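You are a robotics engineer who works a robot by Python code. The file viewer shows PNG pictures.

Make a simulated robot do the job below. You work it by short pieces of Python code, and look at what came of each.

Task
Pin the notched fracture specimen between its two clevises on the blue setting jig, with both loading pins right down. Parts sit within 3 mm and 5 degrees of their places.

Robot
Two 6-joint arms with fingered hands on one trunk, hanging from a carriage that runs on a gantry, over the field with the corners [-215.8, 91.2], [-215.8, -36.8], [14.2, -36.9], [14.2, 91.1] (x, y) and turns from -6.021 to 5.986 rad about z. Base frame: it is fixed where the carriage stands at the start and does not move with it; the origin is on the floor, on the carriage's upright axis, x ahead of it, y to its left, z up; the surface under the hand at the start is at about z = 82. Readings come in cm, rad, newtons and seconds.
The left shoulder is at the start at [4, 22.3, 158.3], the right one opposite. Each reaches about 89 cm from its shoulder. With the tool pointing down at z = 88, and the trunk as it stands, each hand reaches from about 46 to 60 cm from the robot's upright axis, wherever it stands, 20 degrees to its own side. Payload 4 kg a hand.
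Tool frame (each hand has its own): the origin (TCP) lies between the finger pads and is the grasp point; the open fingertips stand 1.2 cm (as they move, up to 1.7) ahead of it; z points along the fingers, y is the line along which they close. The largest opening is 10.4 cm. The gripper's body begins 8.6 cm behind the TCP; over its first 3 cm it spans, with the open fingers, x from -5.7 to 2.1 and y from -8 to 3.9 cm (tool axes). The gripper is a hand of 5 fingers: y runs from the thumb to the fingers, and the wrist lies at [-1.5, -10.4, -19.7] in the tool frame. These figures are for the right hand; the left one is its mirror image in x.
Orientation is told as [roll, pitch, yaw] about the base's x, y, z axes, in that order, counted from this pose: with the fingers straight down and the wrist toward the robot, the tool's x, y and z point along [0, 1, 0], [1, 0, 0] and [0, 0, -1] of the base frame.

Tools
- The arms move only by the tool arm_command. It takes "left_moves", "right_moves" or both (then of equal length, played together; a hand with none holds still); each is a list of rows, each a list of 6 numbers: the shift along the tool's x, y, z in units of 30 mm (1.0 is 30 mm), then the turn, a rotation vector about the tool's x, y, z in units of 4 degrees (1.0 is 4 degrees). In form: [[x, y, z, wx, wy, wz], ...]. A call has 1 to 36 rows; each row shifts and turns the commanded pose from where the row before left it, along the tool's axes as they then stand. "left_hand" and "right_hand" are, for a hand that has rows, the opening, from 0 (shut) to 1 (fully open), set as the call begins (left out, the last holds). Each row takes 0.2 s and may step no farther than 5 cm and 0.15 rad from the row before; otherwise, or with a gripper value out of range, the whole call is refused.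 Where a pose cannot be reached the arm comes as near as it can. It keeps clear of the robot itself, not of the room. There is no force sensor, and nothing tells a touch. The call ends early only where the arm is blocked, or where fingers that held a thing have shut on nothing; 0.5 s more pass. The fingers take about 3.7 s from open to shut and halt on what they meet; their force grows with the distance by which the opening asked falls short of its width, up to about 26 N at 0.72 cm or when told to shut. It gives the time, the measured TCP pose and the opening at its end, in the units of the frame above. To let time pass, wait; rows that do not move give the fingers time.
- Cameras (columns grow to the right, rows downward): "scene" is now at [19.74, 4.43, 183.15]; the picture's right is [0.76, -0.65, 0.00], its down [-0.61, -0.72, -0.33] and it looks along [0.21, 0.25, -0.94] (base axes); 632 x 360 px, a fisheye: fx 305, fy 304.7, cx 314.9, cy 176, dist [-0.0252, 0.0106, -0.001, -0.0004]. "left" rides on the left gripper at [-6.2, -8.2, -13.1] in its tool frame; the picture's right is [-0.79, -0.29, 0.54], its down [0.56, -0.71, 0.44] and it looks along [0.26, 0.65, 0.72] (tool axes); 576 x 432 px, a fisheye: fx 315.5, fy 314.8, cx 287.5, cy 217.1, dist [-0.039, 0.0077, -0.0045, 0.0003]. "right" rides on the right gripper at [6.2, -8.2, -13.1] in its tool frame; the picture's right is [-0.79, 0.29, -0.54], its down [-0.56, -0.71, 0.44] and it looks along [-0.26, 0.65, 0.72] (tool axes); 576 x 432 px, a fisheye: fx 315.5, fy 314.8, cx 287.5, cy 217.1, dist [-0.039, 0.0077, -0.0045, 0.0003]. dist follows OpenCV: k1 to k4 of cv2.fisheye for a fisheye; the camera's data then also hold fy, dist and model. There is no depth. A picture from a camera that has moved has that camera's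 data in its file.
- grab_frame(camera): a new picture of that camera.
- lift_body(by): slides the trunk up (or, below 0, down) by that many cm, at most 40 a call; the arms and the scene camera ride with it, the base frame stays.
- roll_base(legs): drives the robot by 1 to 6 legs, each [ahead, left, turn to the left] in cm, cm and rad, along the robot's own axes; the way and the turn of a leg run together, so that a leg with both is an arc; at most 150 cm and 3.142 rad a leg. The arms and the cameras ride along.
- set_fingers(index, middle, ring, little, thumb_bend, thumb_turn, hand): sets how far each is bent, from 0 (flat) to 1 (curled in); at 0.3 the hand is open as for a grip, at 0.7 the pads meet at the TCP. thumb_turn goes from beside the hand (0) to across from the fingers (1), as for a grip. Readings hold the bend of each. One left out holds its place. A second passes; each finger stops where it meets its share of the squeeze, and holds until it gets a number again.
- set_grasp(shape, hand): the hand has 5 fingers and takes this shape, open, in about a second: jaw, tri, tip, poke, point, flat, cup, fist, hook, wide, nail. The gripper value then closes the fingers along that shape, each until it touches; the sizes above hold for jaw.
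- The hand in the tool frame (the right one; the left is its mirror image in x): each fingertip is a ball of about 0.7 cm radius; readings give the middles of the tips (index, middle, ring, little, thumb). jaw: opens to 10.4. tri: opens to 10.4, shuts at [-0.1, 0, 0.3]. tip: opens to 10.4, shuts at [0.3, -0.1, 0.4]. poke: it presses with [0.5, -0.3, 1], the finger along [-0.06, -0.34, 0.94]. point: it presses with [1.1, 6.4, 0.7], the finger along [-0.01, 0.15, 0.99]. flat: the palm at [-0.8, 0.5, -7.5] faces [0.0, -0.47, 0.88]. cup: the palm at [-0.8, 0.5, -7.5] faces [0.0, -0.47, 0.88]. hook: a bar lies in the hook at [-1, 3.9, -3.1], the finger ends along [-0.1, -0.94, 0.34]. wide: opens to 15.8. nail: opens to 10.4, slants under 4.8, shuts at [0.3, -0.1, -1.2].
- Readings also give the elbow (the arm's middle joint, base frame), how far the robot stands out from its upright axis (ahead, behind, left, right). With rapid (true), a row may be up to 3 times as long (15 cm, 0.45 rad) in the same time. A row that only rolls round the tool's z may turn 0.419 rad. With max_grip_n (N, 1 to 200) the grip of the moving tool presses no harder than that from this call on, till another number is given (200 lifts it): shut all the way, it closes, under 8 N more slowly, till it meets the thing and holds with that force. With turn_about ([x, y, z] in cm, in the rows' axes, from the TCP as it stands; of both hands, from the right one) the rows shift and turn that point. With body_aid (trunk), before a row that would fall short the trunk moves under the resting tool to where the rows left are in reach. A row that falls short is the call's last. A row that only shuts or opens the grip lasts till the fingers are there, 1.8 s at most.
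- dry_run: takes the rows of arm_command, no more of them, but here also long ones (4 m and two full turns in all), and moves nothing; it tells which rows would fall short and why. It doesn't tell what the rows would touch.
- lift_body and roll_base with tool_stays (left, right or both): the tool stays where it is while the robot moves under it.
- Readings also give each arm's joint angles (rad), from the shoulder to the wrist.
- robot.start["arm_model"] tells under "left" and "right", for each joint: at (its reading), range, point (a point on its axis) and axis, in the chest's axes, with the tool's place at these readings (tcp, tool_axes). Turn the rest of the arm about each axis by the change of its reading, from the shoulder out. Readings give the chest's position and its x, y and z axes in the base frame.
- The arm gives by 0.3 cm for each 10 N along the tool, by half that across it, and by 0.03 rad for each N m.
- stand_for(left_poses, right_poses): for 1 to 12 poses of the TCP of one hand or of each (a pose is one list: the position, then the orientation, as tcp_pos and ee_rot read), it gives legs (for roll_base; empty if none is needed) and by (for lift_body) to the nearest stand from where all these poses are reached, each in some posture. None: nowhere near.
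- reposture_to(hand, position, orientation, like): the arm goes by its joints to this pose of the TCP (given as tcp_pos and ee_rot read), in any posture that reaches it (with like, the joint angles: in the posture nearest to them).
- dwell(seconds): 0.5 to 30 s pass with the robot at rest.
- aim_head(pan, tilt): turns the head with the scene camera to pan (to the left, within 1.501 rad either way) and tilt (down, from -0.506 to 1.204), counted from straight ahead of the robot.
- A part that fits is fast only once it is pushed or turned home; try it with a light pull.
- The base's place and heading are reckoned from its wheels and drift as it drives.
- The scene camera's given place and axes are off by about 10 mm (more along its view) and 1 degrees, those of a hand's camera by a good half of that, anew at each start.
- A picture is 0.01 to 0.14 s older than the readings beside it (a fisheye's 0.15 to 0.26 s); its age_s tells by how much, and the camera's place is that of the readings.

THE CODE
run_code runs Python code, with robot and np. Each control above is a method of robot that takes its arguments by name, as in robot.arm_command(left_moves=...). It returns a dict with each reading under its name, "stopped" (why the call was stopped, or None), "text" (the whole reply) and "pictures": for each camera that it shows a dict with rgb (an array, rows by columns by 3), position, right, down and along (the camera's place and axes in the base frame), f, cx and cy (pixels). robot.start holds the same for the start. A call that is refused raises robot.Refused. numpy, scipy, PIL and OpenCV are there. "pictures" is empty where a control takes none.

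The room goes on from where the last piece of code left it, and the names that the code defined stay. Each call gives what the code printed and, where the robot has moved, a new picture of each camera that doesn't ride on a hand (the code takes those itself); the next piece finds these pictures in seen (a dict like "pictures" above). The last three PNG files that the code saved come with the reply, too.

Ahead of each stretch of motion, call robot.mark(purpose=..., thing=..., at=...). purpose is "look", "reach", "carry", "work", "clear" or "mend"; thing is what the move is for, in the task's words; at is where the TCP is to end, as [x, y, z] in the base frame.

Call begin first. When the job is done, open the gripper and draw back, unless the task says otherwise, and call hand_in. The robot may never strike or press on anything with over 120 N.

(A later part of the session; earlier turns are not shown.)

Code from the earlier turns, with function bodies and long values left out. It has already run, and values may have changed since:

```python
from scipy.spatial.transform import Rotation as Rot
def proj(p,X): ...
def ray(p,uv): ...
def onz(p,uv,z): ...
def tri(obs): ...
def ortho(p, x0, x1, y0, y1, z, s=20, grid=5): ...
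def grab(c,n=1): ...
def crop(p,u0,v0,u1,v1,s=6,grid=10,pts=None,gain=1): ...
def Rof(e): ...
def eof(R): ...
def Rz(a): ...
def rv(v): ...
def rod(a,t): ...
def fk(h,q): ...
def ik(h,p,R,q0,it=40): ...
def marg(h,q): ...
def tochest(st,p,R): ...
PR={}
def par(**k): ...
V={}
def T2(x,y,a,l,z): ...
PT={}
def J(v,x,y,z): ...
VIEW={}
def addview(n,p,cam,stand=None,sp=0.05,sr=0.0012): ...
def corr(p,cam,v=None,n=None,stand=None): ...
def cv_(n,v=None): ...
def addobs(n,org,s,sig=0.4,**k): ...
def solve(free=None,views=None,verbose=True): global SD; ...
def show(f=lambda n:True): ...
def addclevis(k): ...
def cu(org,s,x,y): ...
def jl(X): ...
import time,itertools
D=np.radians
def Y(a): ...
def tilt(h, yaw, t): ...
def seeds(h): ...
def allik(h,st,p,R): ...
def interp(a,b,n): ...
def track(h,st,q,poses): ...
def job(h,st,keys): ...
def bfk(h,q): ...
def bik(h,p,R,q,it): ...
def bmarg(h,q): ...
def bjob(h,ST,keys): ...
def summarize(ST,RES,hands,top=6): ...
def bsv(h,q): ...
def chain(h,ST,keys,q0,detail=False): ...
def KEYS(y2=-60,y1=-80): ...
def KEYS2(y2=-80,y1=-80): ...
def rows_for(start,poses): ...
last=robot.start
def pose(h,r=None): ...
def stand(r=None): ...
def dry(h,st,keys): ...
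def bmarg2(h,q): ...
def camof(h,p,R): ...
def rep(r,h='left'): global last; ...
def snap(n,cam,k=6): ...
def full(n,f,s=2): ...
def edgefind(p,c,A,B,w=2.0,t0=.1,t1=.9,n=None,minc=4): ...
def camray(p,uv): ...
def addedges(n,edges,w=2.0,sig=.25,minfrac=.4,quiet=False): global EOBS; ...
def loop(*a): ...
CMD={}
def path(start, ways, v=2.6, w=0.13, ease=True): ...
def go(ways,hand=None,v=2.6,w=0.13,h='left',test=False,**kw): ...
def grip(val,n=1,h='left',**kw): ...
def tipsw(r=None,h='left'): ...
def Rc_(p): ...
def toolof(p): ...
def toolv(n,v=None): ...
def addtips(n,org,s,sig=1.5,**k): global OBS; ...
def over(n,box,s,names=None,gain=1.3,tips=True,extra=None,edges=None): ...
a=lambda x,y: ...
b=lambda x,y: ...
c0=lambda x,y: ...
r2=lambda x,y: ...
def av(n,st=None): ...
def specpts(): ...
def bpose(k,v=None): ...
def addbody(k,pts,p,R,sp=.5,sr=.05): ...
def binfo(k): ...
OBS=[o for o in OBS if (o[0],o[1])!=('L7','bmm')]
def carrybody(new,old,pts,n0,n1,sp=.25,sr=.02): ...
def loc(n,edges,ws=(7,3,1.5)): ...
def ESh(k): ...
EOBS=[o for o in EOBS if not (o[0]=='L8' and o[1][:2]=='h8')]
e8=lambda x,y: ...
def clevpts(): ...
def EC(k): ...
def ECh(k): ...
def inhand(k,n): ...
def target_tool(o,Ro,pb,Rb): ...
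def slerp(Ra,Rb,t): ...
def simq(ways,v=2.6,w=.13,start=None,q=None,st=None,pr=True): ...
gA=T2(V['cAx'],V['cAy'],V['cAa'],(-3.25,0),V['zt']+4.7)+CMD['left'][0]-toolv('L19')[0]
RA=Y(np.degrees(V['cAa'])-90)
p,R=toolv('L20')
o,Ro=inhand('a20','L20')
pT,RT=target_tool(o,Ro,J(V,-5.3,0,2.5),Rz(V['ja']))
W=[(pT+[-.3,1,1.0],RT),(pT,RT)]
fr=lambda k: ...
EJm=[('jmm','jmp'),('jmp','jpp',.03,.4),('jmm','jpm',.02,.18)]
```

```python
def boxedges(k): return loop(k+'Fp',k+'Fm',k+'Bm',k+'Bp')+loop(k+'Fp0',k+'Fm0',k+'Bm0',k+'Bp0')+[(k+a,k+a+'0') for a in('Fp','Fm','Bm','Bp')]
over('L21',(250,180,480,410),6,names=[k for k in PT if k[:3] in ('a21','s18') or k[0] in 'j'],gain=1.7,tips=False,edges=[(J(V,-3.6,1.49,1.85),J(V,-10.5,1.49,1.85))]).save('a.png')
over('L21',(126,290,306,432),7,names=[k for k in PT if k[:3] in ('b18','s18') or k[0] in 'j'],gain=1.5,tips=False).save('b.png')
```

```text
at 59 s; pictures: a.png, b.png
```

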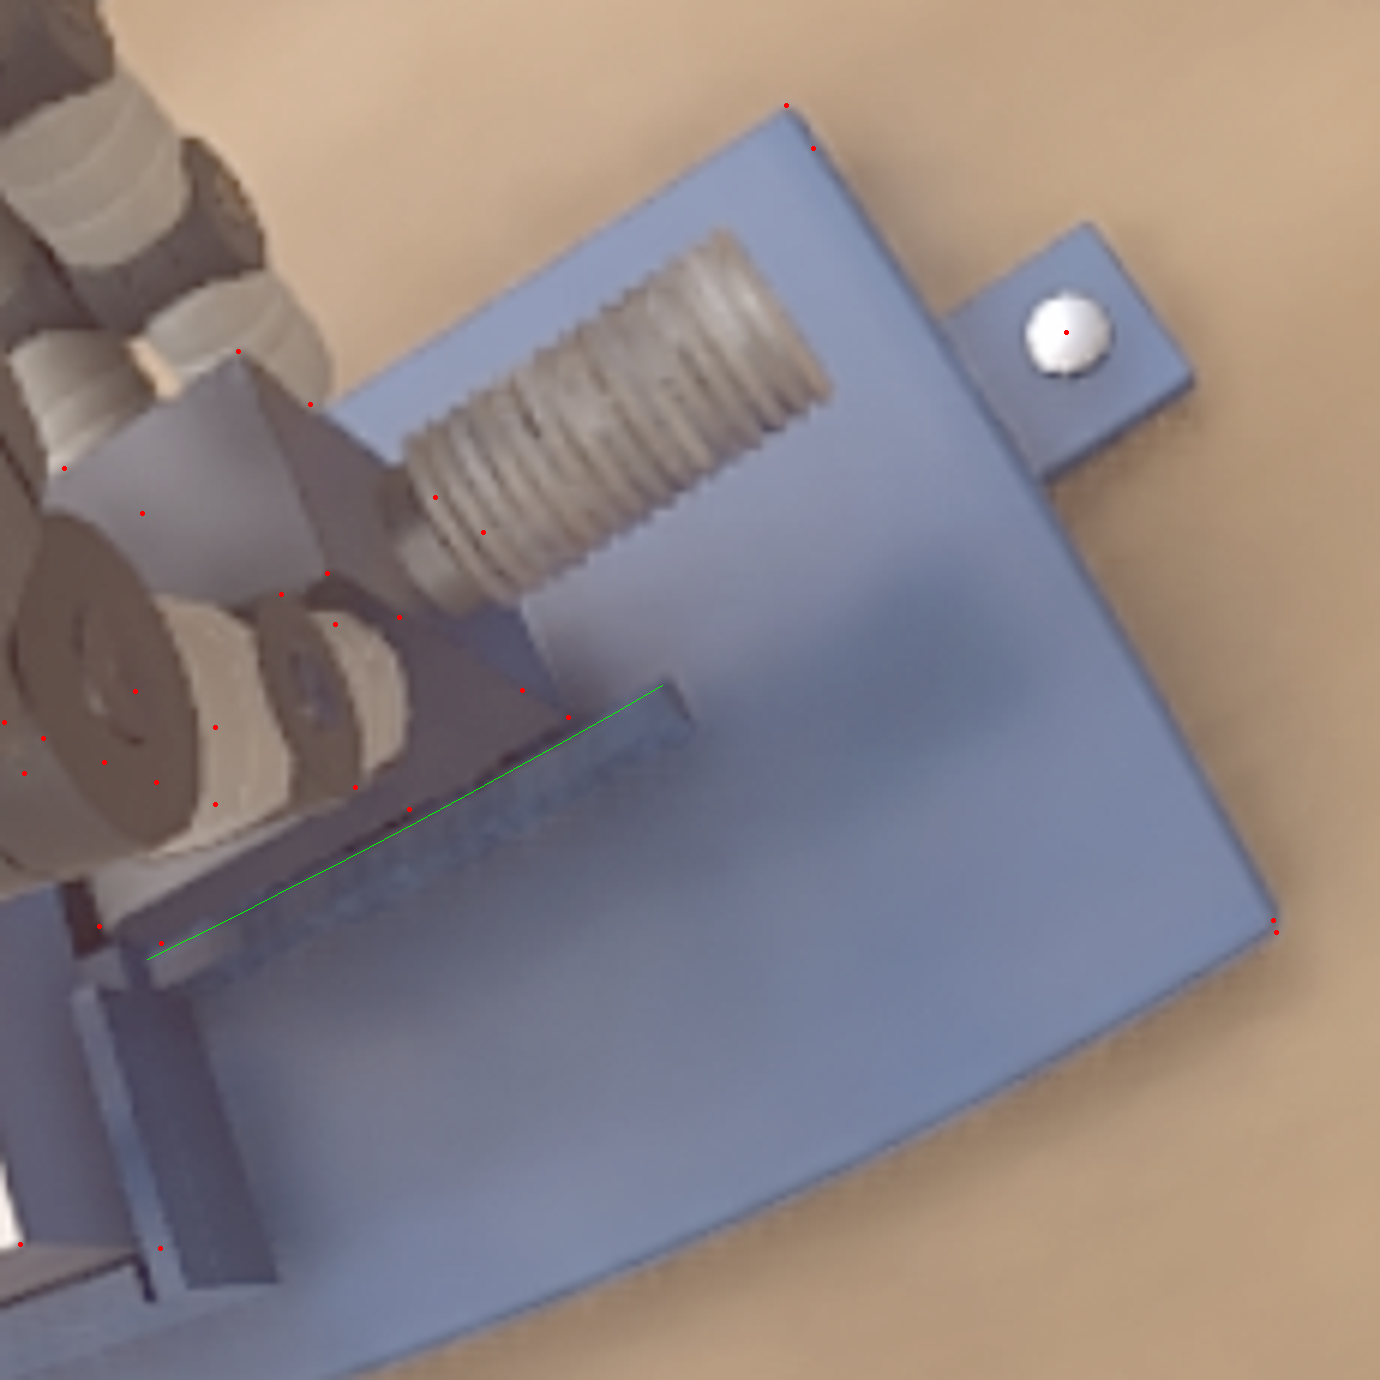

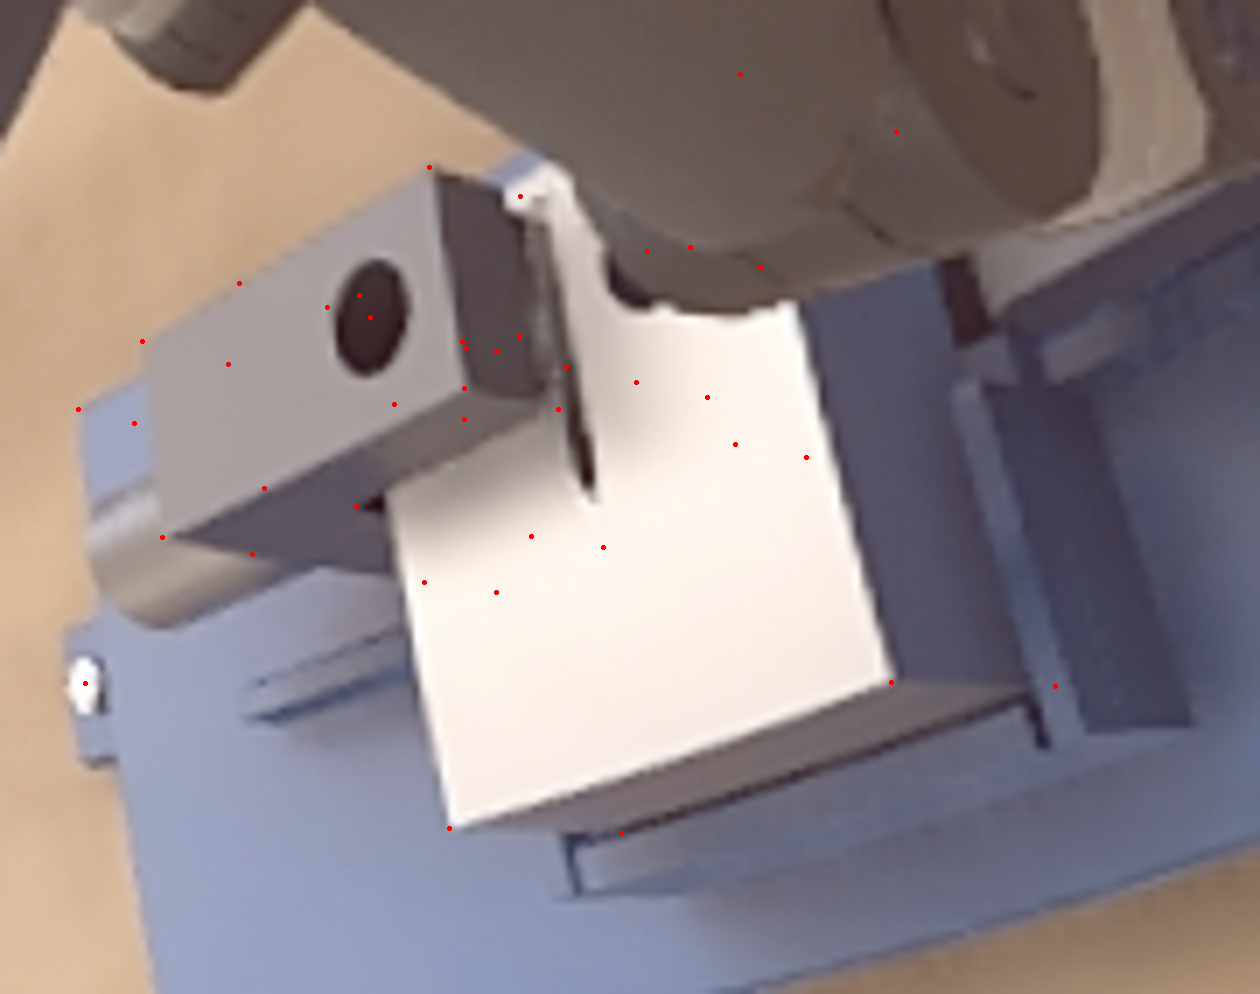

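```python
OBS=[o for o in OBS if (o[0],o[1]) not in (('R21','b18Bp0'),('L21','jmp'))]
p,R=CMD['left'];R=Rz(D(-.7))@R
go([(p+[.1,-.31,-.25],R),(p+[.2,-.31,-1.22],R),(p+[1.2,-.31,-1.22],R)],v=.4)
snap('L22','left');av('L22');snap('R22','right');av('R22')
EJ22=[('jmm0','jmp0'),('jmp','jpp',.03,.35),('jmm','jpm',.02,.18),('s18Bp','s18Fp',.05,.5),('s18Bp','s18Bm'),('s18Bm','s18Fm',.05,.5)]
loc('L22',EJ22)
carrybody('a22','a21',clevpts(),'L21','L22',.08,.008);binfo('a22')
addedges('L22',ECh('a22'),w=2)
over('L22',(190,200,460,410),5,names=[k for k in PT if k[:3] in ('a22','s18') or k[0] in 'j'],gain=1.8,tips=False).save('a.png');over('R22',(220,0,320,90),9,names=[],gain=1.6).save('b.png')
```

```text
t 60.8 stopped None | pos [35.82, 8.78, 87.76] rot [ -0.7  -0.4 -90. ] gap 1.52 q [-0.028, 0.476, 0.0, 1.513, 1.129, -1.4, -1.459] stand [ -7.74  -17.     -0.219 146.97 ]
   rows 7 err [ 0.04  0.   -0.05] [-0.13  0.2   0.23] tips [[-0.77, 1.38, 0.48], [0.99, 1.41, 0.36], [2.73, -0.47, -6.63], [4.22, -0.72, -7.1], [-0.02, -2.01, 0.35]]
L22 jmm0-jmp0:[ 0.2 -0.4] jmp-jpp:[0.  0.2] jmm-jpm:[-0.1 -0.2] s18Bp-s18Fp:[-0.  -0.2] s18Bp-s18Bm:[0.2 0. ] s18Bm-s18Fm:[ 0.2 -0.1]
a22 in jig [-4.2  -0.04  1.15] rpy [ 0.31 -0.21  0.4 ]
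L22 a22Bm-a22Fm:[0.3 0.2] a22Bm-a22Bp:[ 0.1 -0.1] a22Bp0-a22Fp0:[-0.4 -0.4] a22Bp0-a22Bm0:[0.5 0.3] a22Bm-a22Bm0:[ 0.5 -0.4] a22Fp1-a22Sp1:[1.  0.3]
at 61 s; pictures: scene, a.png, b.png
```

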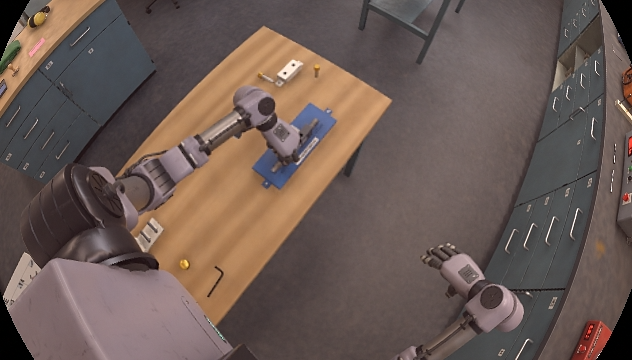

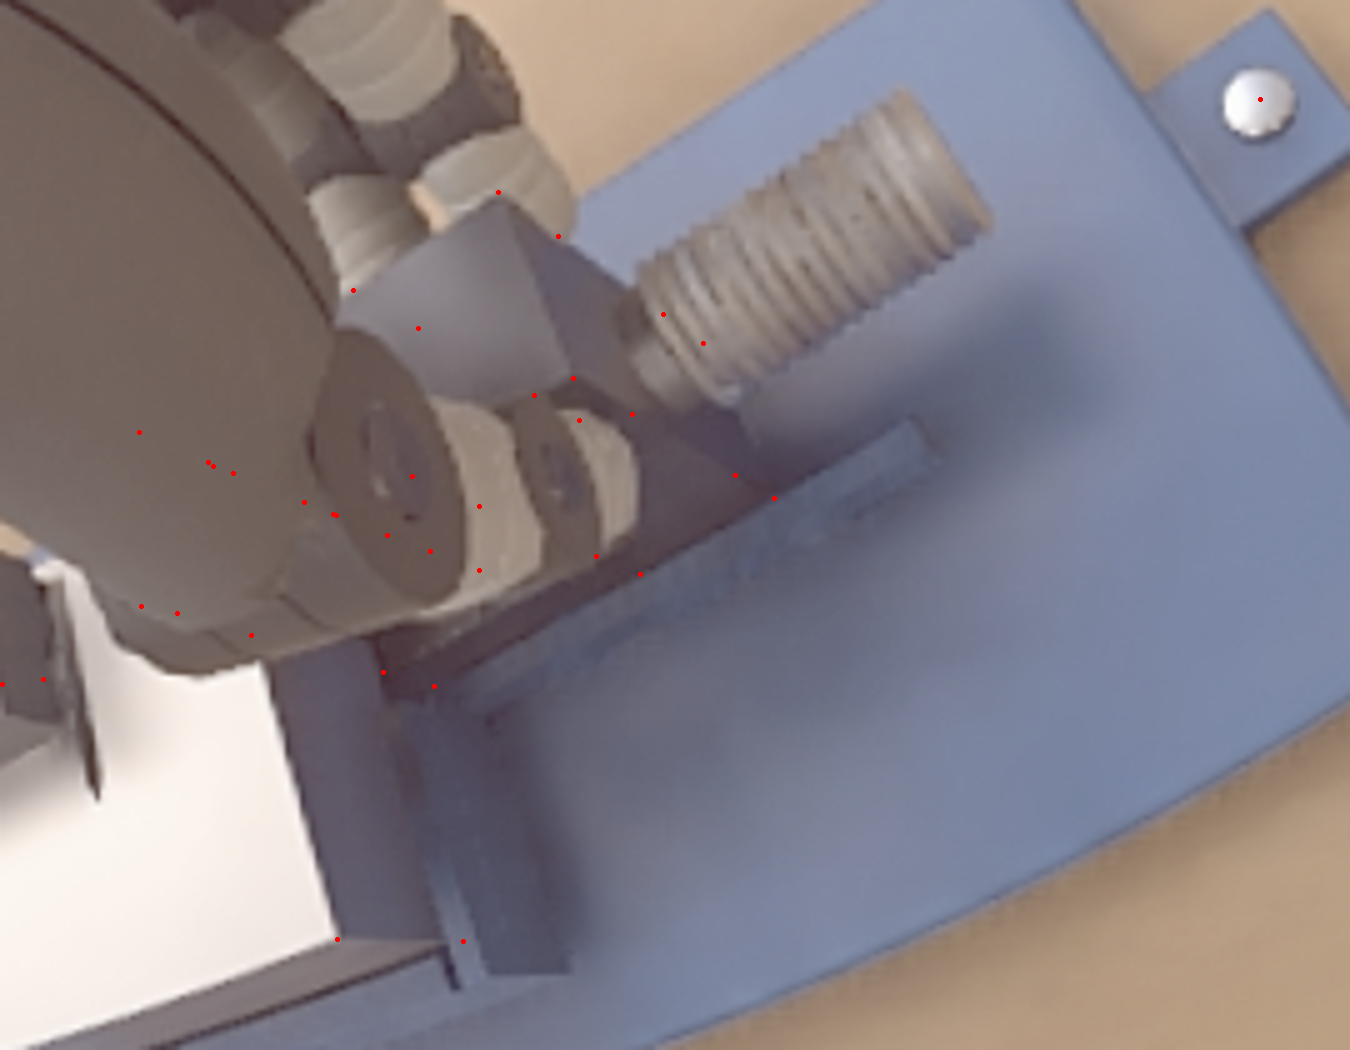

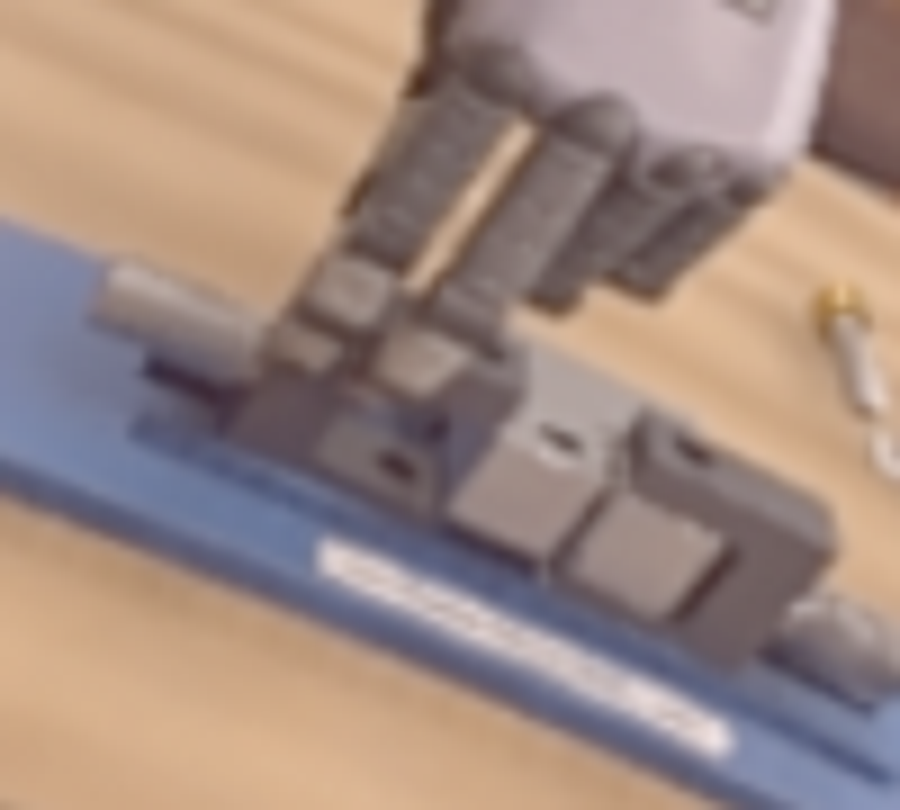

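```python
p,R=CMD['left']
robot.mark(purpose='work',thing='second clevis',at=(p+[2.98,0,0]).tolist())
go([(p+[2.98,0.01,0],R)],v=.4)
snap('L23','left');av('L23');snap('R23','right');av('R23')
EJ23=[('jmm0','jmp0'),('jmp','jpp',.03,.35),('jmm','jpm',.02,.25),('s18Bp','s18Fp',.05,.5),('s18Bp','s18Bm'),('s18Bm','s18Fm',.05,.5)]
loc('L23',EJ23)
carrybody('a23','a21',clevpts(),'L21','L23',.08,.01);binfo('a23')
addedges('L23',[e for e in ECh('a23') if e[1]!='a23Fp0' and e[1]!='a23Sp1'],w=2.5)
solve(lambda k:k[:4] in('L23_','a23.'),['L23']);binfo('a23')
over('L23',(190,200,460,410),5,names=[k for k in PT if k[:3] in ('a23','s18') or k[0] in 'j'],gain=1.8,tips=False).save('a.png');over('R23',(220,0,320,90),9,names=[],gain=1.6).save('b.png')
```

```text
t 62.9 stopped None | pos [38.49, 8.85, 87.7] rot [ -0.9  -0.4 -89.8] gap 1.51 q [0.077, 0.452, 0.0, 1.398, 1.107, -1.431, -1.496] stand [ -7.78  -16.99   -0.219 146.98 ]
   rows 9 err [-0.27  0.06 -0.11] [-0.13  0.43  0.4 ] tips [[-0.77, 1.38, 0.48], [0.99, 1.41, 0.36], [2.73, -0.47, -6.63], [4.22, -0.72, -7.1], [-0.02, -2.01, 0.35]]
L23 jmm0-jmp0:none jmp-jpp:[-0.1 -0.1] jmm-jpm:[0.1 0.1] s18Bp-s18Fp:[ 0.  -0.2] s18Bp-s18Bm:[0.3 0. ] s18Bm-s18Fm:[0.3 0.1]
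a23 in jig [-1.37 -0.02  1.18] rpy [ 0.43 -0.11  0.52]
L23 a23Bm-a23Fm:[0.2 0.1] a23Bm-a23Bp:[0.4 1. ] a23Bp0-a23Bm0:[-0.2 -0.1] a23Bm-a23Bm0:[ 1.  -0.2]
cost 15.216347373986398 18
a23 in jig [-1.36 -0.03  1.18] rpy [0.39 0.19 0.26]
at 63 s; pictures: scene, a.png, b.png
```

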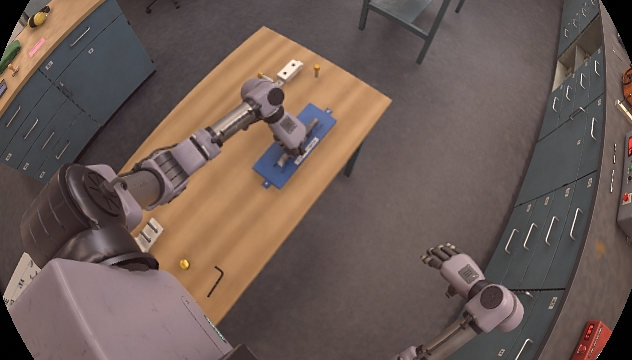

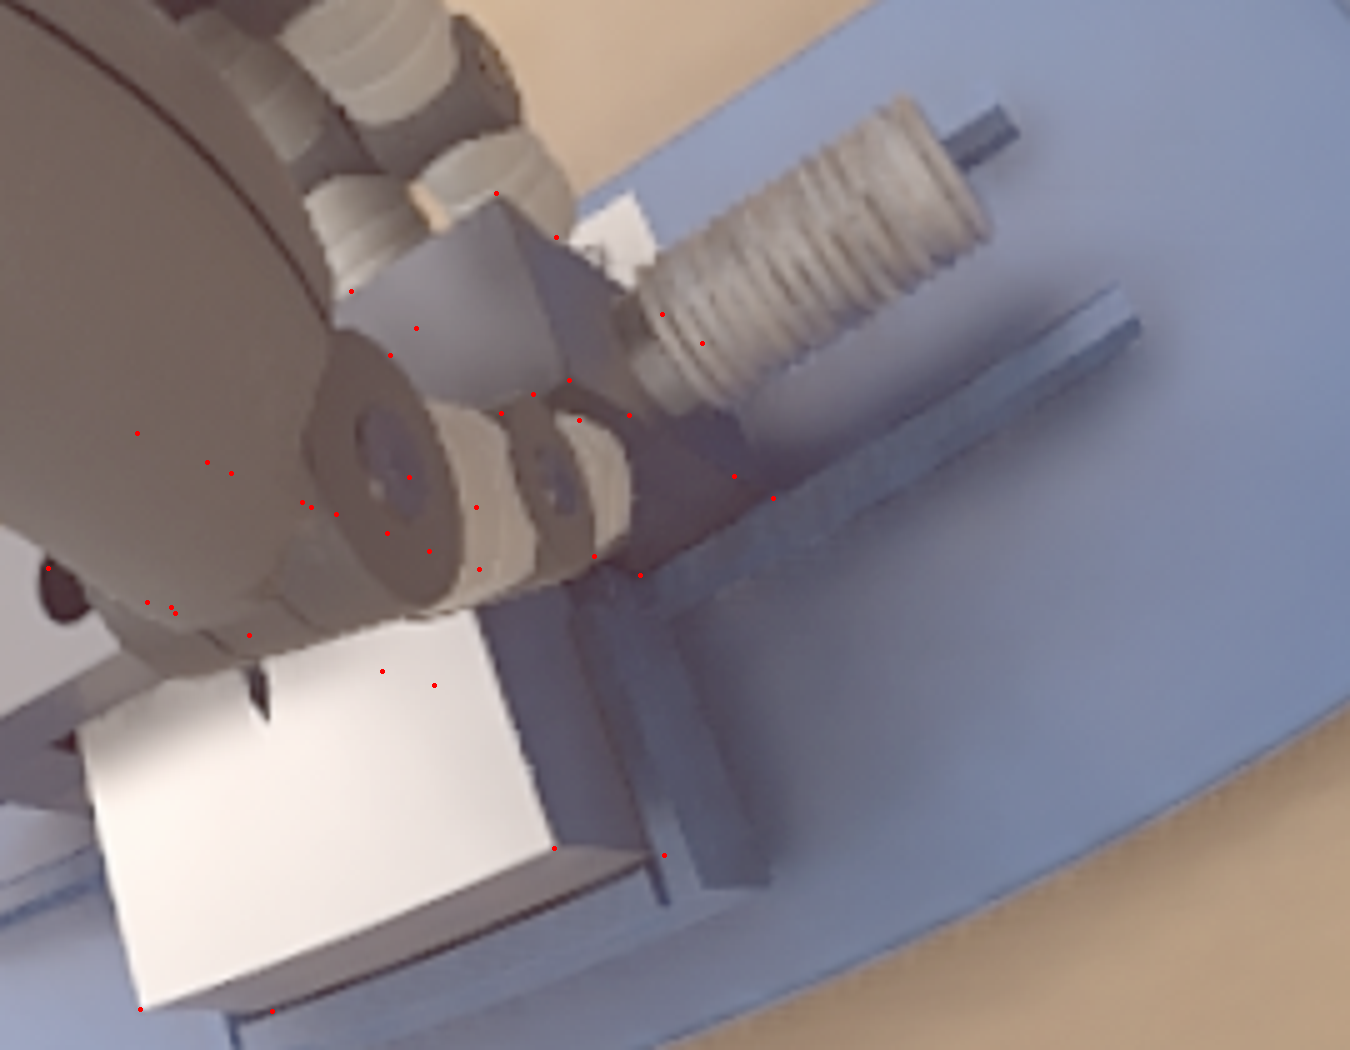

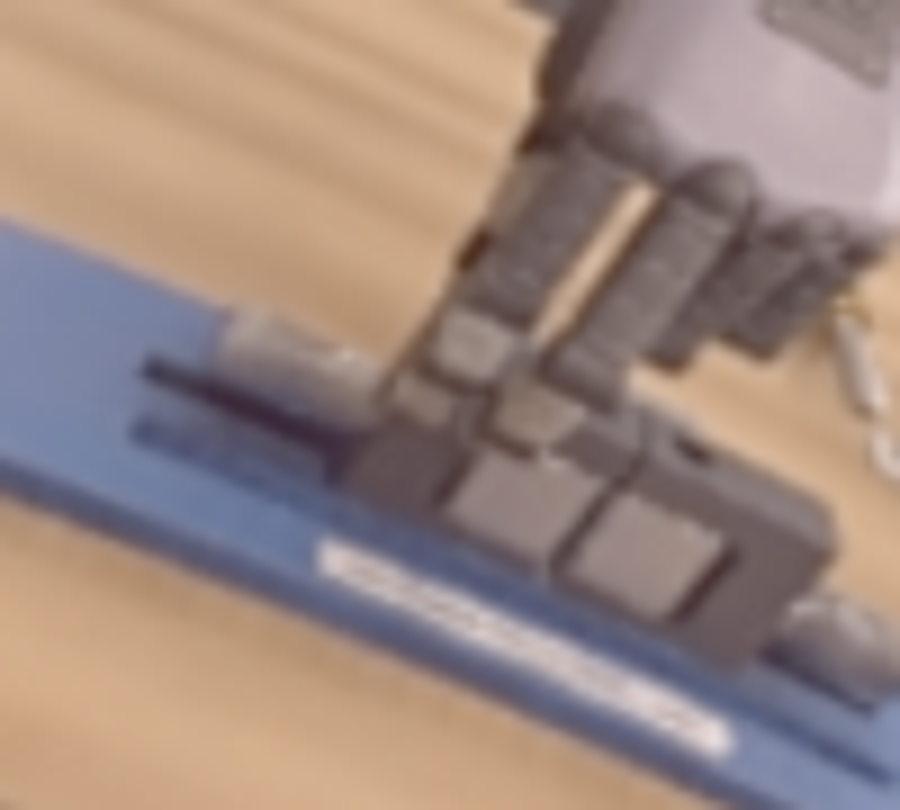

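```python
p,R=CMD['left']
robot.mark(purpose='clear',thing='second clevis',at=(p+[0,0,4.5]).tolist())
grip(0.48)
go([(p+[0,0,4.5],R)],v=1.8)
snap('L24','left');av('L24');snap('R24','right');av('R24');snap('S24','scene');av('S24')
over('L24',(150,220,430,432),5,names=[],gain=1.6,tips=False).save('a.png')
over('L7',(305,10,395,70),14,names=[],gain=1.2,tips=False).save('b.png')
over('L3',(160,320,230,390),12,names=[],gain=1.2,tips=False).save('c.png')
```

```text
t 64.4 stopped None | pos [38.83, 8.75, 87.5] rot [ -0.5  -0.3 -89.8] gap 4.92 q [0.082, 0.449, 0.0, 1.391, 1.103, -1.429, -1.501] stand [ -7.73  -17.     -0.219 146.97 ]
   tips [[-0.83, 3.18, 0.37], [1.05, 3.23, 0.4], [2.61, -0.74, -5.62], [4.17, -0.9, -6.19], [-0.02, -3.42, 0.27]] bend [0.51, 0.51, 0.95, 0.96, 0.51, 1.0]
t 65.8 stopped None | pos [38.7, 8.75, 92.1] rot [ -0.5  -0.3 -89.8] gap 4.92 q [0.035, 0.517, 0.0, 1.569, 1.157, -1.473, -1.37] stand [ -7.73  -17.     -0.219 146.97 ]
   rows 4 err [-0.06 -0.04 -0.21] [-0.07  0.03  0.34] tips [[-0.83, 3.18, 0.37], [1.05, 3.23, 0.4], [2.61, -0.74, -5.62], [4.17, -0.9, -6.19], [-0.01, -3.27, 0.26]]
at 66 s; pictures: scene, a.png, b.png, c.png
```

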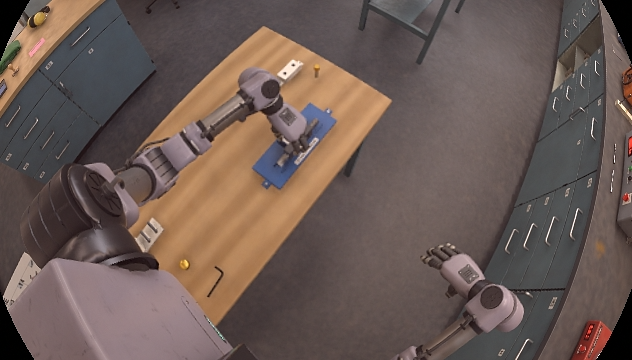

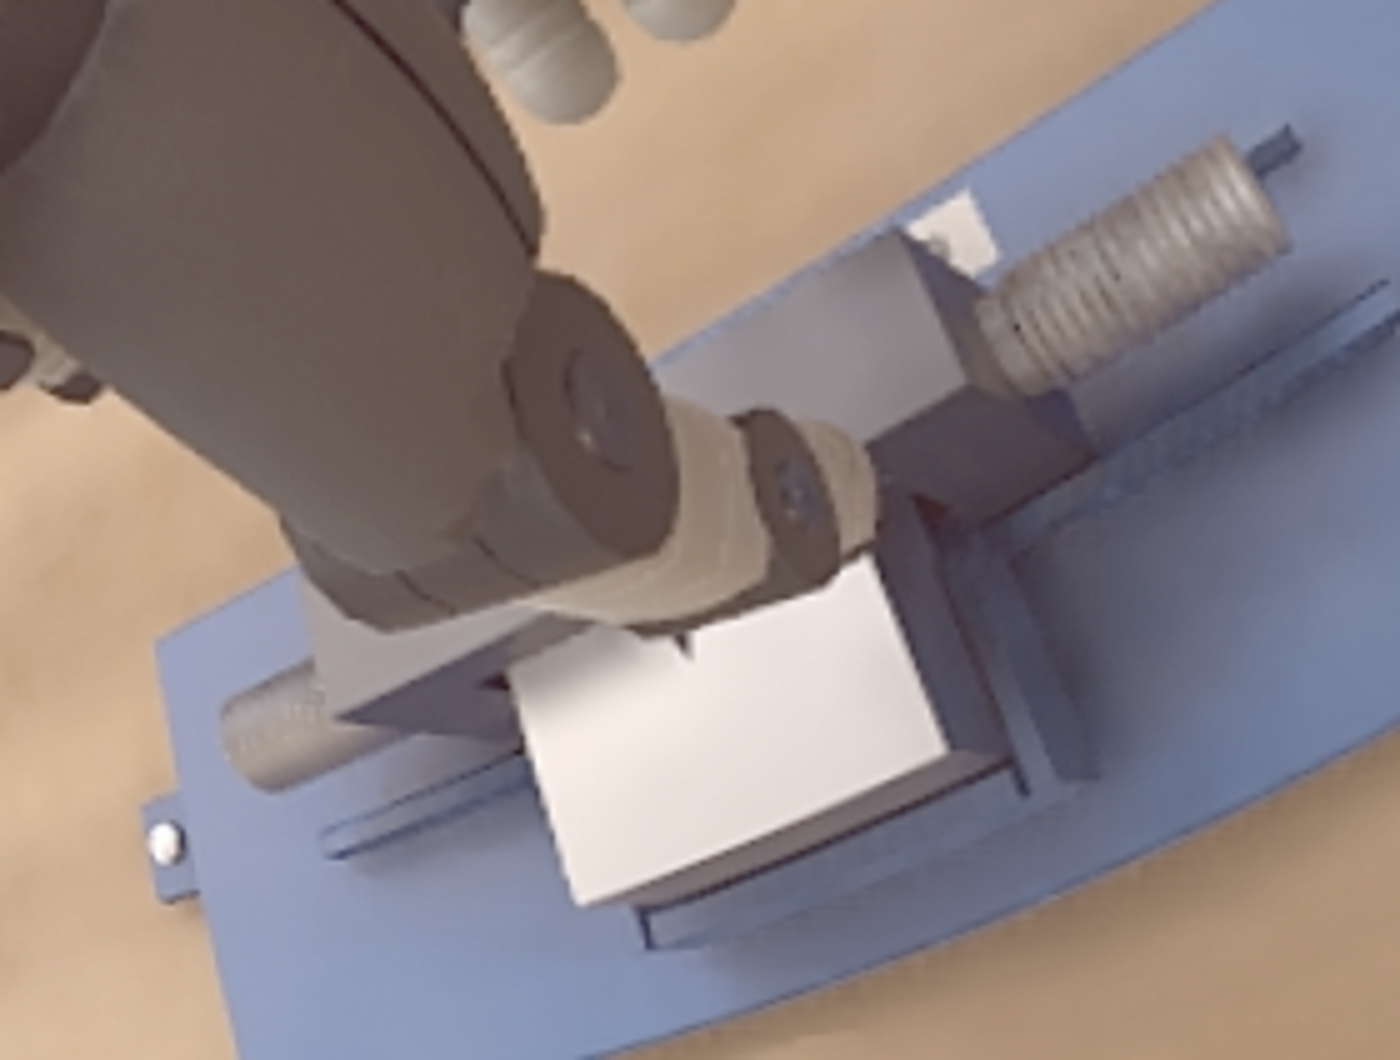

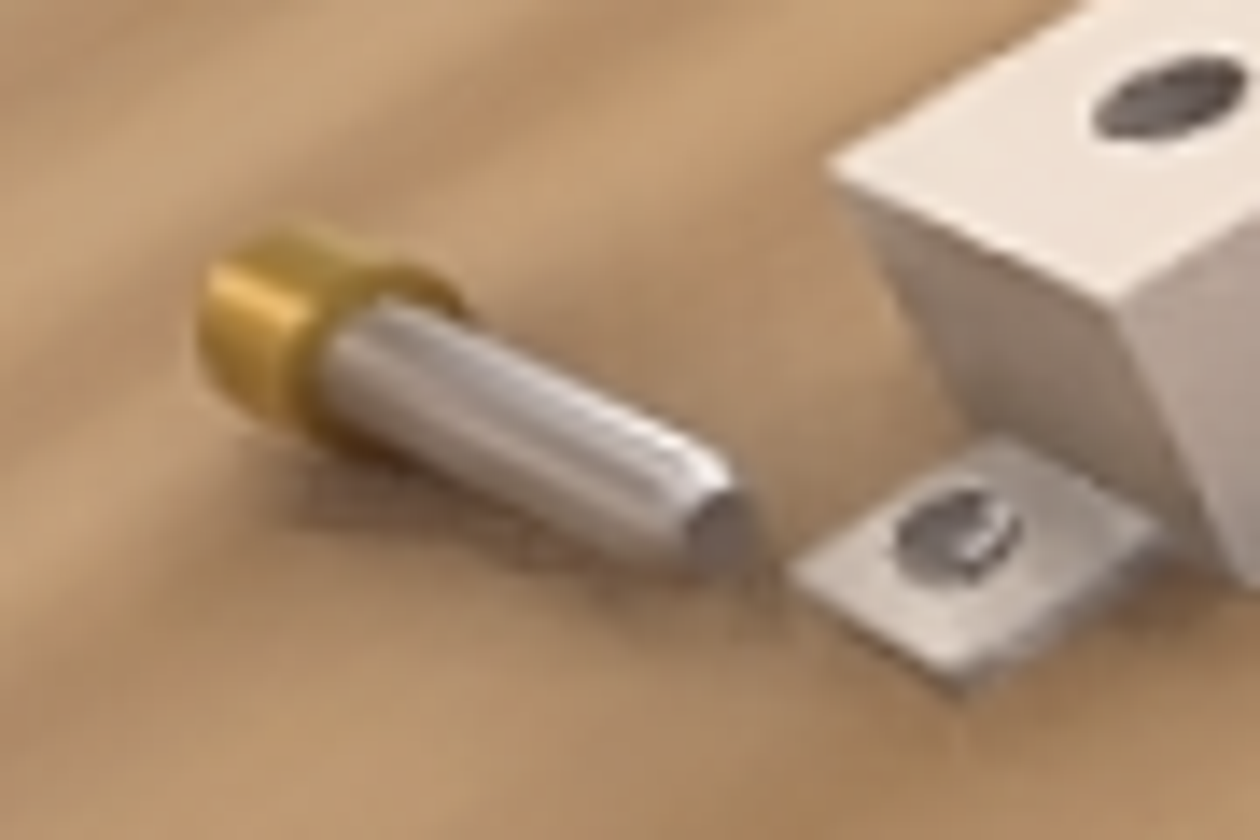

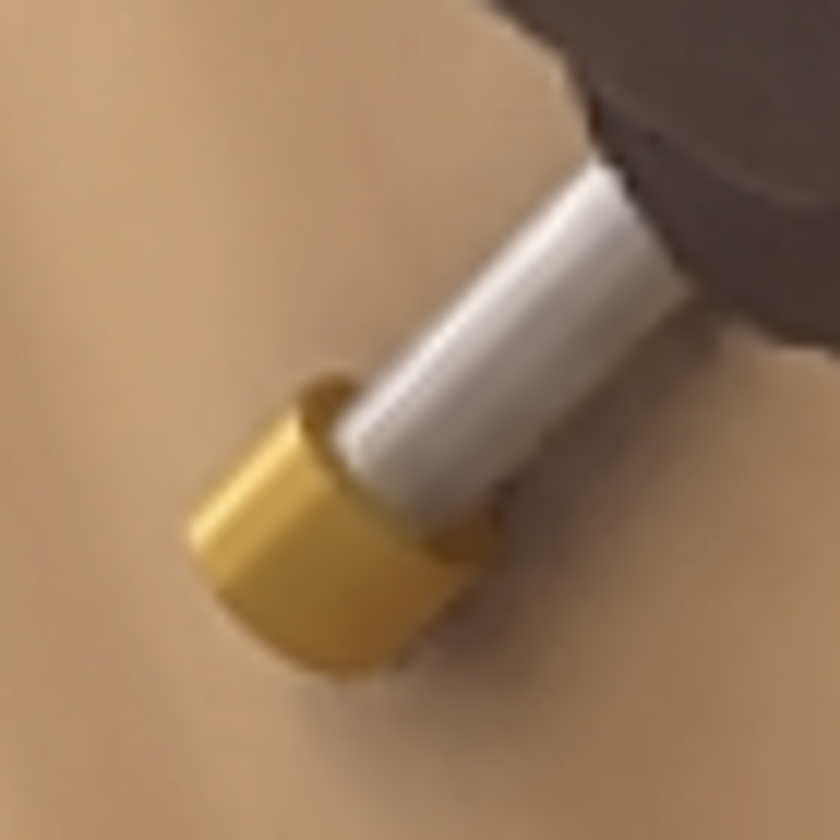

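```python
XOBS=[]
def solve(free=None,views=None,verbose=True):
    names=[n for n in PR if (free is None or free(n))]
    sel=lambda L:[o for o in L if views is None or o[0] in views]
    obs,eobs,xobs=sel(OBS),sel(EOBS),sel(XOBS)
    vs=sorted(set(o[0] for o in obs+eobs+xobs))
    by={n:[[o for o in L if o[0]==n] for L in (obs,eobs,xobs)] for n in vs}
    mu=np.array([PR[n][0] for n in names]); sg=np.array([PR[n][1] for n in names])
    class TD(dict):
        def __getitem__(s,k): s.used.add(k); return dict.__getitem__(s,k)
    def fv(n,v):
        out=[];cache={}
        def pt(nm):
            if nm not in cache: cache[nm]=PT[nm](v)
            return cache[nm]
        c=cv_(n,v);O,E,X=by[n]
        if O: out.append(((proj(c,np.array([pt(o[1]) for o in O]))-np.array([o[2] for o in O]))/np.array([o[3] for o in O])[:,None]).ravel())
        Rc=np.array([c['right'],c['down'],c['along']])
        for o in E:
            nn=np.cross(Rc@(pt(o[1])-c['position']),Rc@(pt(o[2])-c['position'])); nn/=np.linalg.norm(nn); out.append(o[3]@nn*c['f']/o[4])
        for o in X: out.append(o[2](v,c))
        r=np.concatenate(out); return np.sign(r)*np.sqrt(8*(np.sqrt(1+r*r/4)-1))
    dep={}
    for n in vs:
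        t=TD(V);t.used=set();fv(n,t);dep[n]=[i for i,k in enumerate(names) if k in t.used]
    x=(np.array([V[n] for n in names])-mu)/sg
    def mk(x): v=dict(V); v.update(zip(names,mu+x*sg)); return v
    def cost(x): v=mk(x); return sum((fv(n,v)**2).sum() for n in vs)+x@x
    c0_=cost(x)
    for it in range(15):
        v=mk(x);H=np.eye(len(x));g=x.copy();nr=0
        for n in vs:
            r=fv(n,v);nr+=len(r);Jn=[]
            for i in dep[n]:
                k=names[i];o=v[k];v[k]=o+sg[i]*1e-3;Jn.append((fv(n,v)-r)*1e3);v[k]=o
            if Jn: Jn=np.array(Jn);H[np.ix_(dep[n],dep[n])]+=Jn@Jn.T;g[dep[n]]+=Jn@r
        dx=-np.linalg.solve(H,g)
        cs=[(cost(x+a*dx),a) for a in (1,.5,.2)];c1,a=min(cs)
        if c1<c0_: x=x+a*dx
        if c0_-c1<.02: c0_=min(c0_,c1);break
        c0_=c1
    V.update(zip(names,mu+x*sg)); SD.update(zip(names,np.sqrt(np.diag(np.linalg.inv(H)))*sg))
    if verbose:
        print('cost %.1f'%c0_,nr)
        for o in obs:
            e=proj(cv_(o[0]),PT[o[1]](V))-o[2]
            if np.abs(e).max()>3*o[3]: print('big',o[0],o[1],e.round(1))
        for o in xobs:
            r=o[2](V,cv_(o[0]))
            if np.abs(r).max()>2.5: print('bigx',o[0],o[1],r.round(1))
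par(pR=(1,.2),pH=(1.6,.4),pr=(.58,.1),pS=(4.8,.5),pt=(.35,.1))
def pinpts(): return {'U':lambda v:(0,0,0),'T':lambda v:(0,0,v['pH']),'E':lambda v:(0,0,-v['pS']),'M':lambda v:(0,0,v['pH']/2)}
TH=np.linspace(0,2*np.pi,145)
def pinobs(n,k,org,s,sig=.5,**kw):
    for kind,pts in kw.items():
        uv=np.array([cu(org,s,*q) for q in pts]);dr=np.array([camray(VIEW[n][0],u) for u in uv])
        if kind in('shank','head'):
            def f(v,c,dr=dr,kind=kind):
                p,R=bpose(k,v);d=dr@Rc_(c).T;nn=np.cross(d,R[:,2]);nn/=np.linalg.norm(nn,axis=1)[:,None]
                return (np.abs(nn@(p-c['position']))-v['pr' if kind=='shank' else 'pR'])*c['f']/np.linalg.norm(p-c['position'])/sig
        else:
            def f(v,c,uv=uv,kind=kind):
                p,R=bpose(k,v);r,z={'top':(v['pR'],v['pH']),'under':(v['pR'],0),'neck':(v['pr'],0),'end':(v['pt'],-v['pS'])}[kind]
                q=proj(c,p+np.c_[r*np.cos(TH),r*np.sin(TH),TH*0+z]@R.T);mid=(q[1:]+q[:-1])/2;t=np.diff(q,axis=0);t/=np.linalg.norm(t,axis=1)[:,None]
                i=np.linalg.norm(uv[:,None]-mid,axis=2).argmin(1);e=uv-mid[i]
                return (e[:,0]*t[i,1]-e[:,1]*t[i,0])/sig
        XOBS.append((n,k+kind,f))
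def Raxis(z): 
    z=np.array(z,float)/np.linalg.norm(z);a=np.cross([0,0,1],z);s=np.linalg.norm(a);return rv(a/max(s,1e-9)*np.arctan2(s,z[2]))
addbody('q0',pinpts(),np.array([57.3,36.9,82.85]),Raxis([-.09,1,.09]),.5,.1)
addobs('L7',(305,10),14,q0E=(722,533),q0U=(378,360,1))
pinobs('L7','q0',(305,10),14,shank=[(450,318),(670,430),(430,462),(620,560)],top=[(196,320),(240,240),(230,390)],under=[(440,272),(320,440)])
addobs('L3',(160,320),12,q0U=(405,470,1))
pinobs('L3','q0',(160,320),12,shank=[(390,362),(580,175),(510,470),(680,305)],head=[(230,465),(290,400),(440,630)],top=[(215,595),(280,660),(345,683)],under=[(340,372),(350,490),(440,558)])
addobs('L0',(360,80),7,q0E=(341,769,.7),q0M=(157,909,.7))
pinobs('L0','q0',(360,80),7,shank=[(190,858),(310,768),(210,890),(330,795)])
addobs('R0',(0,150),7,q0E=(68,620,.7))
addobs('R2',(190,0),8,q0M=(982,277,.7))
solve(lambda k:k[:3]=='q0.' or k in('pR','pH','pr','pS'));show(lambda n:n[0]=='p')
print(PT['q0M'](V),PT['q0E'](V),bpose('q0')[1][:,2])
addbody('a24',clevpts(),J(V,-1.38,0,V['jh']),Rz(V['ja']),[.1,.1,.03],[.002,.002,.02])
addobs('L24',(150,220),5,a24Bm=(898,227),a24Bp=(969,385),b18Bm=(330,719,.8),s18Bp=(949,752),s18Bm=(580,908),jpm=(155,643),jsp=(166,844),lmm=(968,188),lmp=(1002,260))
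t=time.time();solve();print(time.time()-t)
for k in('a24','b18','s18'):binfo(k)
show(lambda n:n[0]=='p' or n[:4]=='left' or n in('zt','jx','jy'))
```

```text
cost 453.8 936
bigx L0 q0shank [-0.4 -0.6 -3.2 -4. ]
p1x=68.907±0.000; p1y=21.277±0.000; pL=6.509±0.000; pR=0.989±0.023; pH=1.590±0.052; pr=0.589±0.018; pS=4.768±0.075; pt=0.350±0.000
[56.89017229 37.57875577 82.93956472] [57.45948426 32.07276735 82.38483971] [-0.10233774  0.98973925  0.09971563]
cost 549.5 954
bigx L0 q0shank [-0.6 -0.8 -2.9 -3.7]
1.2909417152404785
a24 in jig [-1.34 -0.02  1.13] rpy [ 0.01  0.01 -0.06]
b18 in jig [ 1.36 -0.06  1.12] rpy [  -0.03   -0.01 -179.62]
s18 in jig [-0.03  0.02  2.47] rpy [ 0.11  0.02 90.24]
left_t0=-0.122±0.029; left_r0=-0.006±0.001; left_t1=0.785±0.030; left_r1=0.005±0.001; left_t2=-0.327±0.045; left_r2=0.007±0.001; zt=81.867±0.029; jx=43.214±0.020; jy=9.167±0.026; p1x=68.953±0.082; p1y=21.298±0.062; pL=6.503±0.109; pR=0.990±0.023; pH=1.594±0.052; pr=0.588±0.018; pS=4.782±0.085; pt=0.350±0.100
at 66 s; pictures: none, as the robot has not moved
```

```python
def KP(y0=-60,y1=-85,y2=-80,al=25): return [([69,21.3,91],Y(y0)),([69,21.3,87.9],Y(y0)),([69,21.3,95],Y(y0)),([44.6,9.2,95],Y(y1)),([44.6,9.2,89],Y(y1)),([44.6,9.2,93],Y(y1)),
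 ([57,39.5,88],tilt('left',6,-al)),([56.9,37.7,83.3],tilt('left',6,-al)),([56.9,37.7,90],tilt('left',6,-al)),([41.6,9.2,95.5],tilt('left',y2,84-al)),([41.6,9.2,89],tilt('left',y2,84-al)),([39.6,10.2,95],tilt('left',y2,84-al))]
qn=np.array(last['left_joint angles'])
G=np.array([[x,y,hd,z] for x in (3,6,9,12) for y in (-17,-14,-11,-8,-5) for hd in (-.12,-.22,-.32) for z in (141,144,147)],float)
for y2 in (-110,-95,-80,-60,-30):
    M=chain('left',G,KP(y2=y2),qn); tot=M.min(0)
    for i in np.argsort(-tot)[:3]: print(y2,G[i].round(2),tot[i].round(2),M[:,i].argmin())
    tot[G[:,3]<146]=-3
    for i in np.argsort(-tot)[:2]: print('  ',y2,G[i].round(2),tot[i].round(2),M[:,i].argmin())
```

```text
-110 [  9.    -5.    -0.12 144.  ] 0.28 3
-110 [  6.    -5.    -0.12 144.  ] 0.28 3
-110 [ 12.    -5.    -0.12 144.  ] 0.26 9
   -110 [  9.    -5.    -0.12 147.  ] 0.24 10
   -110 [  6.    -5.    -0.22 147.  ] 0.23 9
-95 [  6.    -5.    -0.22 147.  ] 0.37 11
-95 [  9.    -5.    -0.12 147.  ] 0.33 10
-95 [  9.    -8.    -0.12 147.  ] 0.3 10
   -95 [  6.    -5.    -0.22 147.  ] 0.37 11
   -95 [  9.    -5.    -0.12 147.  ] 0.33 10
-80 [  9.    -8.    -0.12 147.  ] 0.34 11
-80 [  3.    -5.    -0.32 144.  ] 0.3 11
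-80 [  6.   -11.    -0.22 144.  ] 0.28 11
   -80 [  9.    -8.    -0.12 147.  ] 0.34 11
   -80 [  9.    -8.    -0.22 147.  ] 0.27 11
-60 [  9.   -17.    -0.12 141.  ] 0.24 11
-60 [ 12.   -14.    -0.12 147.  ] 0.19 10
-60 [  6.   -14.    -0.22 141.  ] 0.17 10
   -60 [ 12.   -14.    -0.12 147.  ] 0.19 10
   -60 [  6.    -8.    -0.32 147.  ] 0.12 9
-30 [ 12.   -17.    -0.12 144.  ] 0.14 9
-30 [ 12.   -14.    -0.22 147.  ] 0.1 9
-30 [  6.   -17.    -0.22 141.  ] 0.09 9
   -30 [ 12.   -14.    -0.22 147.  ] 0.1 9
   -30 [ 12.   -14.    -0.12 147.  ] 0.05 9
at 66 s; pictures: none, as the robot has not moved
```

```python
STP=np.array([7.5,-6.5,-.219,147.])
chain('left',STP[None],KP(y2=-90),qn,True)
print(dry('left',STP,KP(y2=-90)))
d=Rz(.219)@np.r_[STP[:2]-stand()[:2],0]
robot.mark(purpose='reach',thing='standing loading pin',at=[69,21.3,87.9])
rep(robot.roll_base(legs=[[d[0],d[1],0]]))
CMD['left']=None
par(st2_x=(0,.4),st2_y=(0,.4),st2_a=(0,.005))
snap('L25','left');av('L25','st2');snap('R25','right');av('R25','st2');snap('S25','scene');av('S25','st2')
NM=[k for k in PT if (k[:3] in ('a24','b18','s18') and k[-1] not in '012') or k[0] in 'jl']
over('L25',(226,40,576,340),4,names=NM,gain=1.5,tips=False).save('a.png');over('R25',(100,0,340,120),5,names=NM).save('b.png')
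```

```text
0 [ 0.44  0.42  0.    1.    0.98 -1.19 -1.2 ] [0.56]
1 [69, 21.3, 87.9] [ 0.5   0.39  0.    0.8   0.99 -1.12 -1.32] [0.51] [0.17]
2 [69, 21.3, 95] [ 0.39  0.46  0.    1.19  0.98 -1.27 -1.07] [0.74] [0.3]
3 [44.6, 9.2, 95] [-0.24  0.28  0.    2.05  0.86 -1.49 -1.09] [0.46] [0.34]
4 [44.6, 9.2, 89] [-0.22  0.22  0.    1.85  0.83 -1.4  -1.24] [0.56] [0.4]
5 [44.6, 9.2, 93] [-0.24  0.26  0.    1.99  0.85 -1.46 -1.14] [0.53] [0.36]
6 [57, 39.5, 88] [-0.18  0.81  0.    1.21  1.55 -0.54 -0.28] [0.49] [0.16]
7 [56.9, 37.7, 83.3] [-0.06  0.69  0.    1.01  1.58 -0.56 -0.48] [0.44] [0.15]
8 [56.9, 37.7, 90] [-0.27  0.83  0.    1.37  1.41 -0.5  -0.06] [0.48] [0.16]
9 [41.6, 9.2, 95.5] [-0.77  0.18  0.    2.16  1.08 -0.45 -2.3 ] [0.35] [0.2]
10 [41.6, 9.2, 89] [-0.67  0.19  0.    1.93  1.41 -0.41 -2.63] [0.37] [0.15]
11 [39.6, 10.2, 95] [-0.82  0.22  0.    2.16  1.19 -0.4  -2.39] [0.33] [0.17]
every row is in reach
left fingertips at the last pose, as now bent (base frame): [[24.3, -3.5, 94.2], [25.2, -3.5, 95.7], [20.9, 0.4, 100.2], [21.2, 0.6, 101.9], [24.6, 3.0, 94.9]]
t 67.6 stopped None | pos [53.84, 19.32, 92.17] rot [ -0.5  -0.3 -89.8] gap 4.92 q [0.035, 0.517, 0.0, 1.567, 1.157, -1.473, -1.372] stand [  7.47   -6.25   -0.217 147.04 ]
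at 68 s; pictures: scene, a.png, b.png
```

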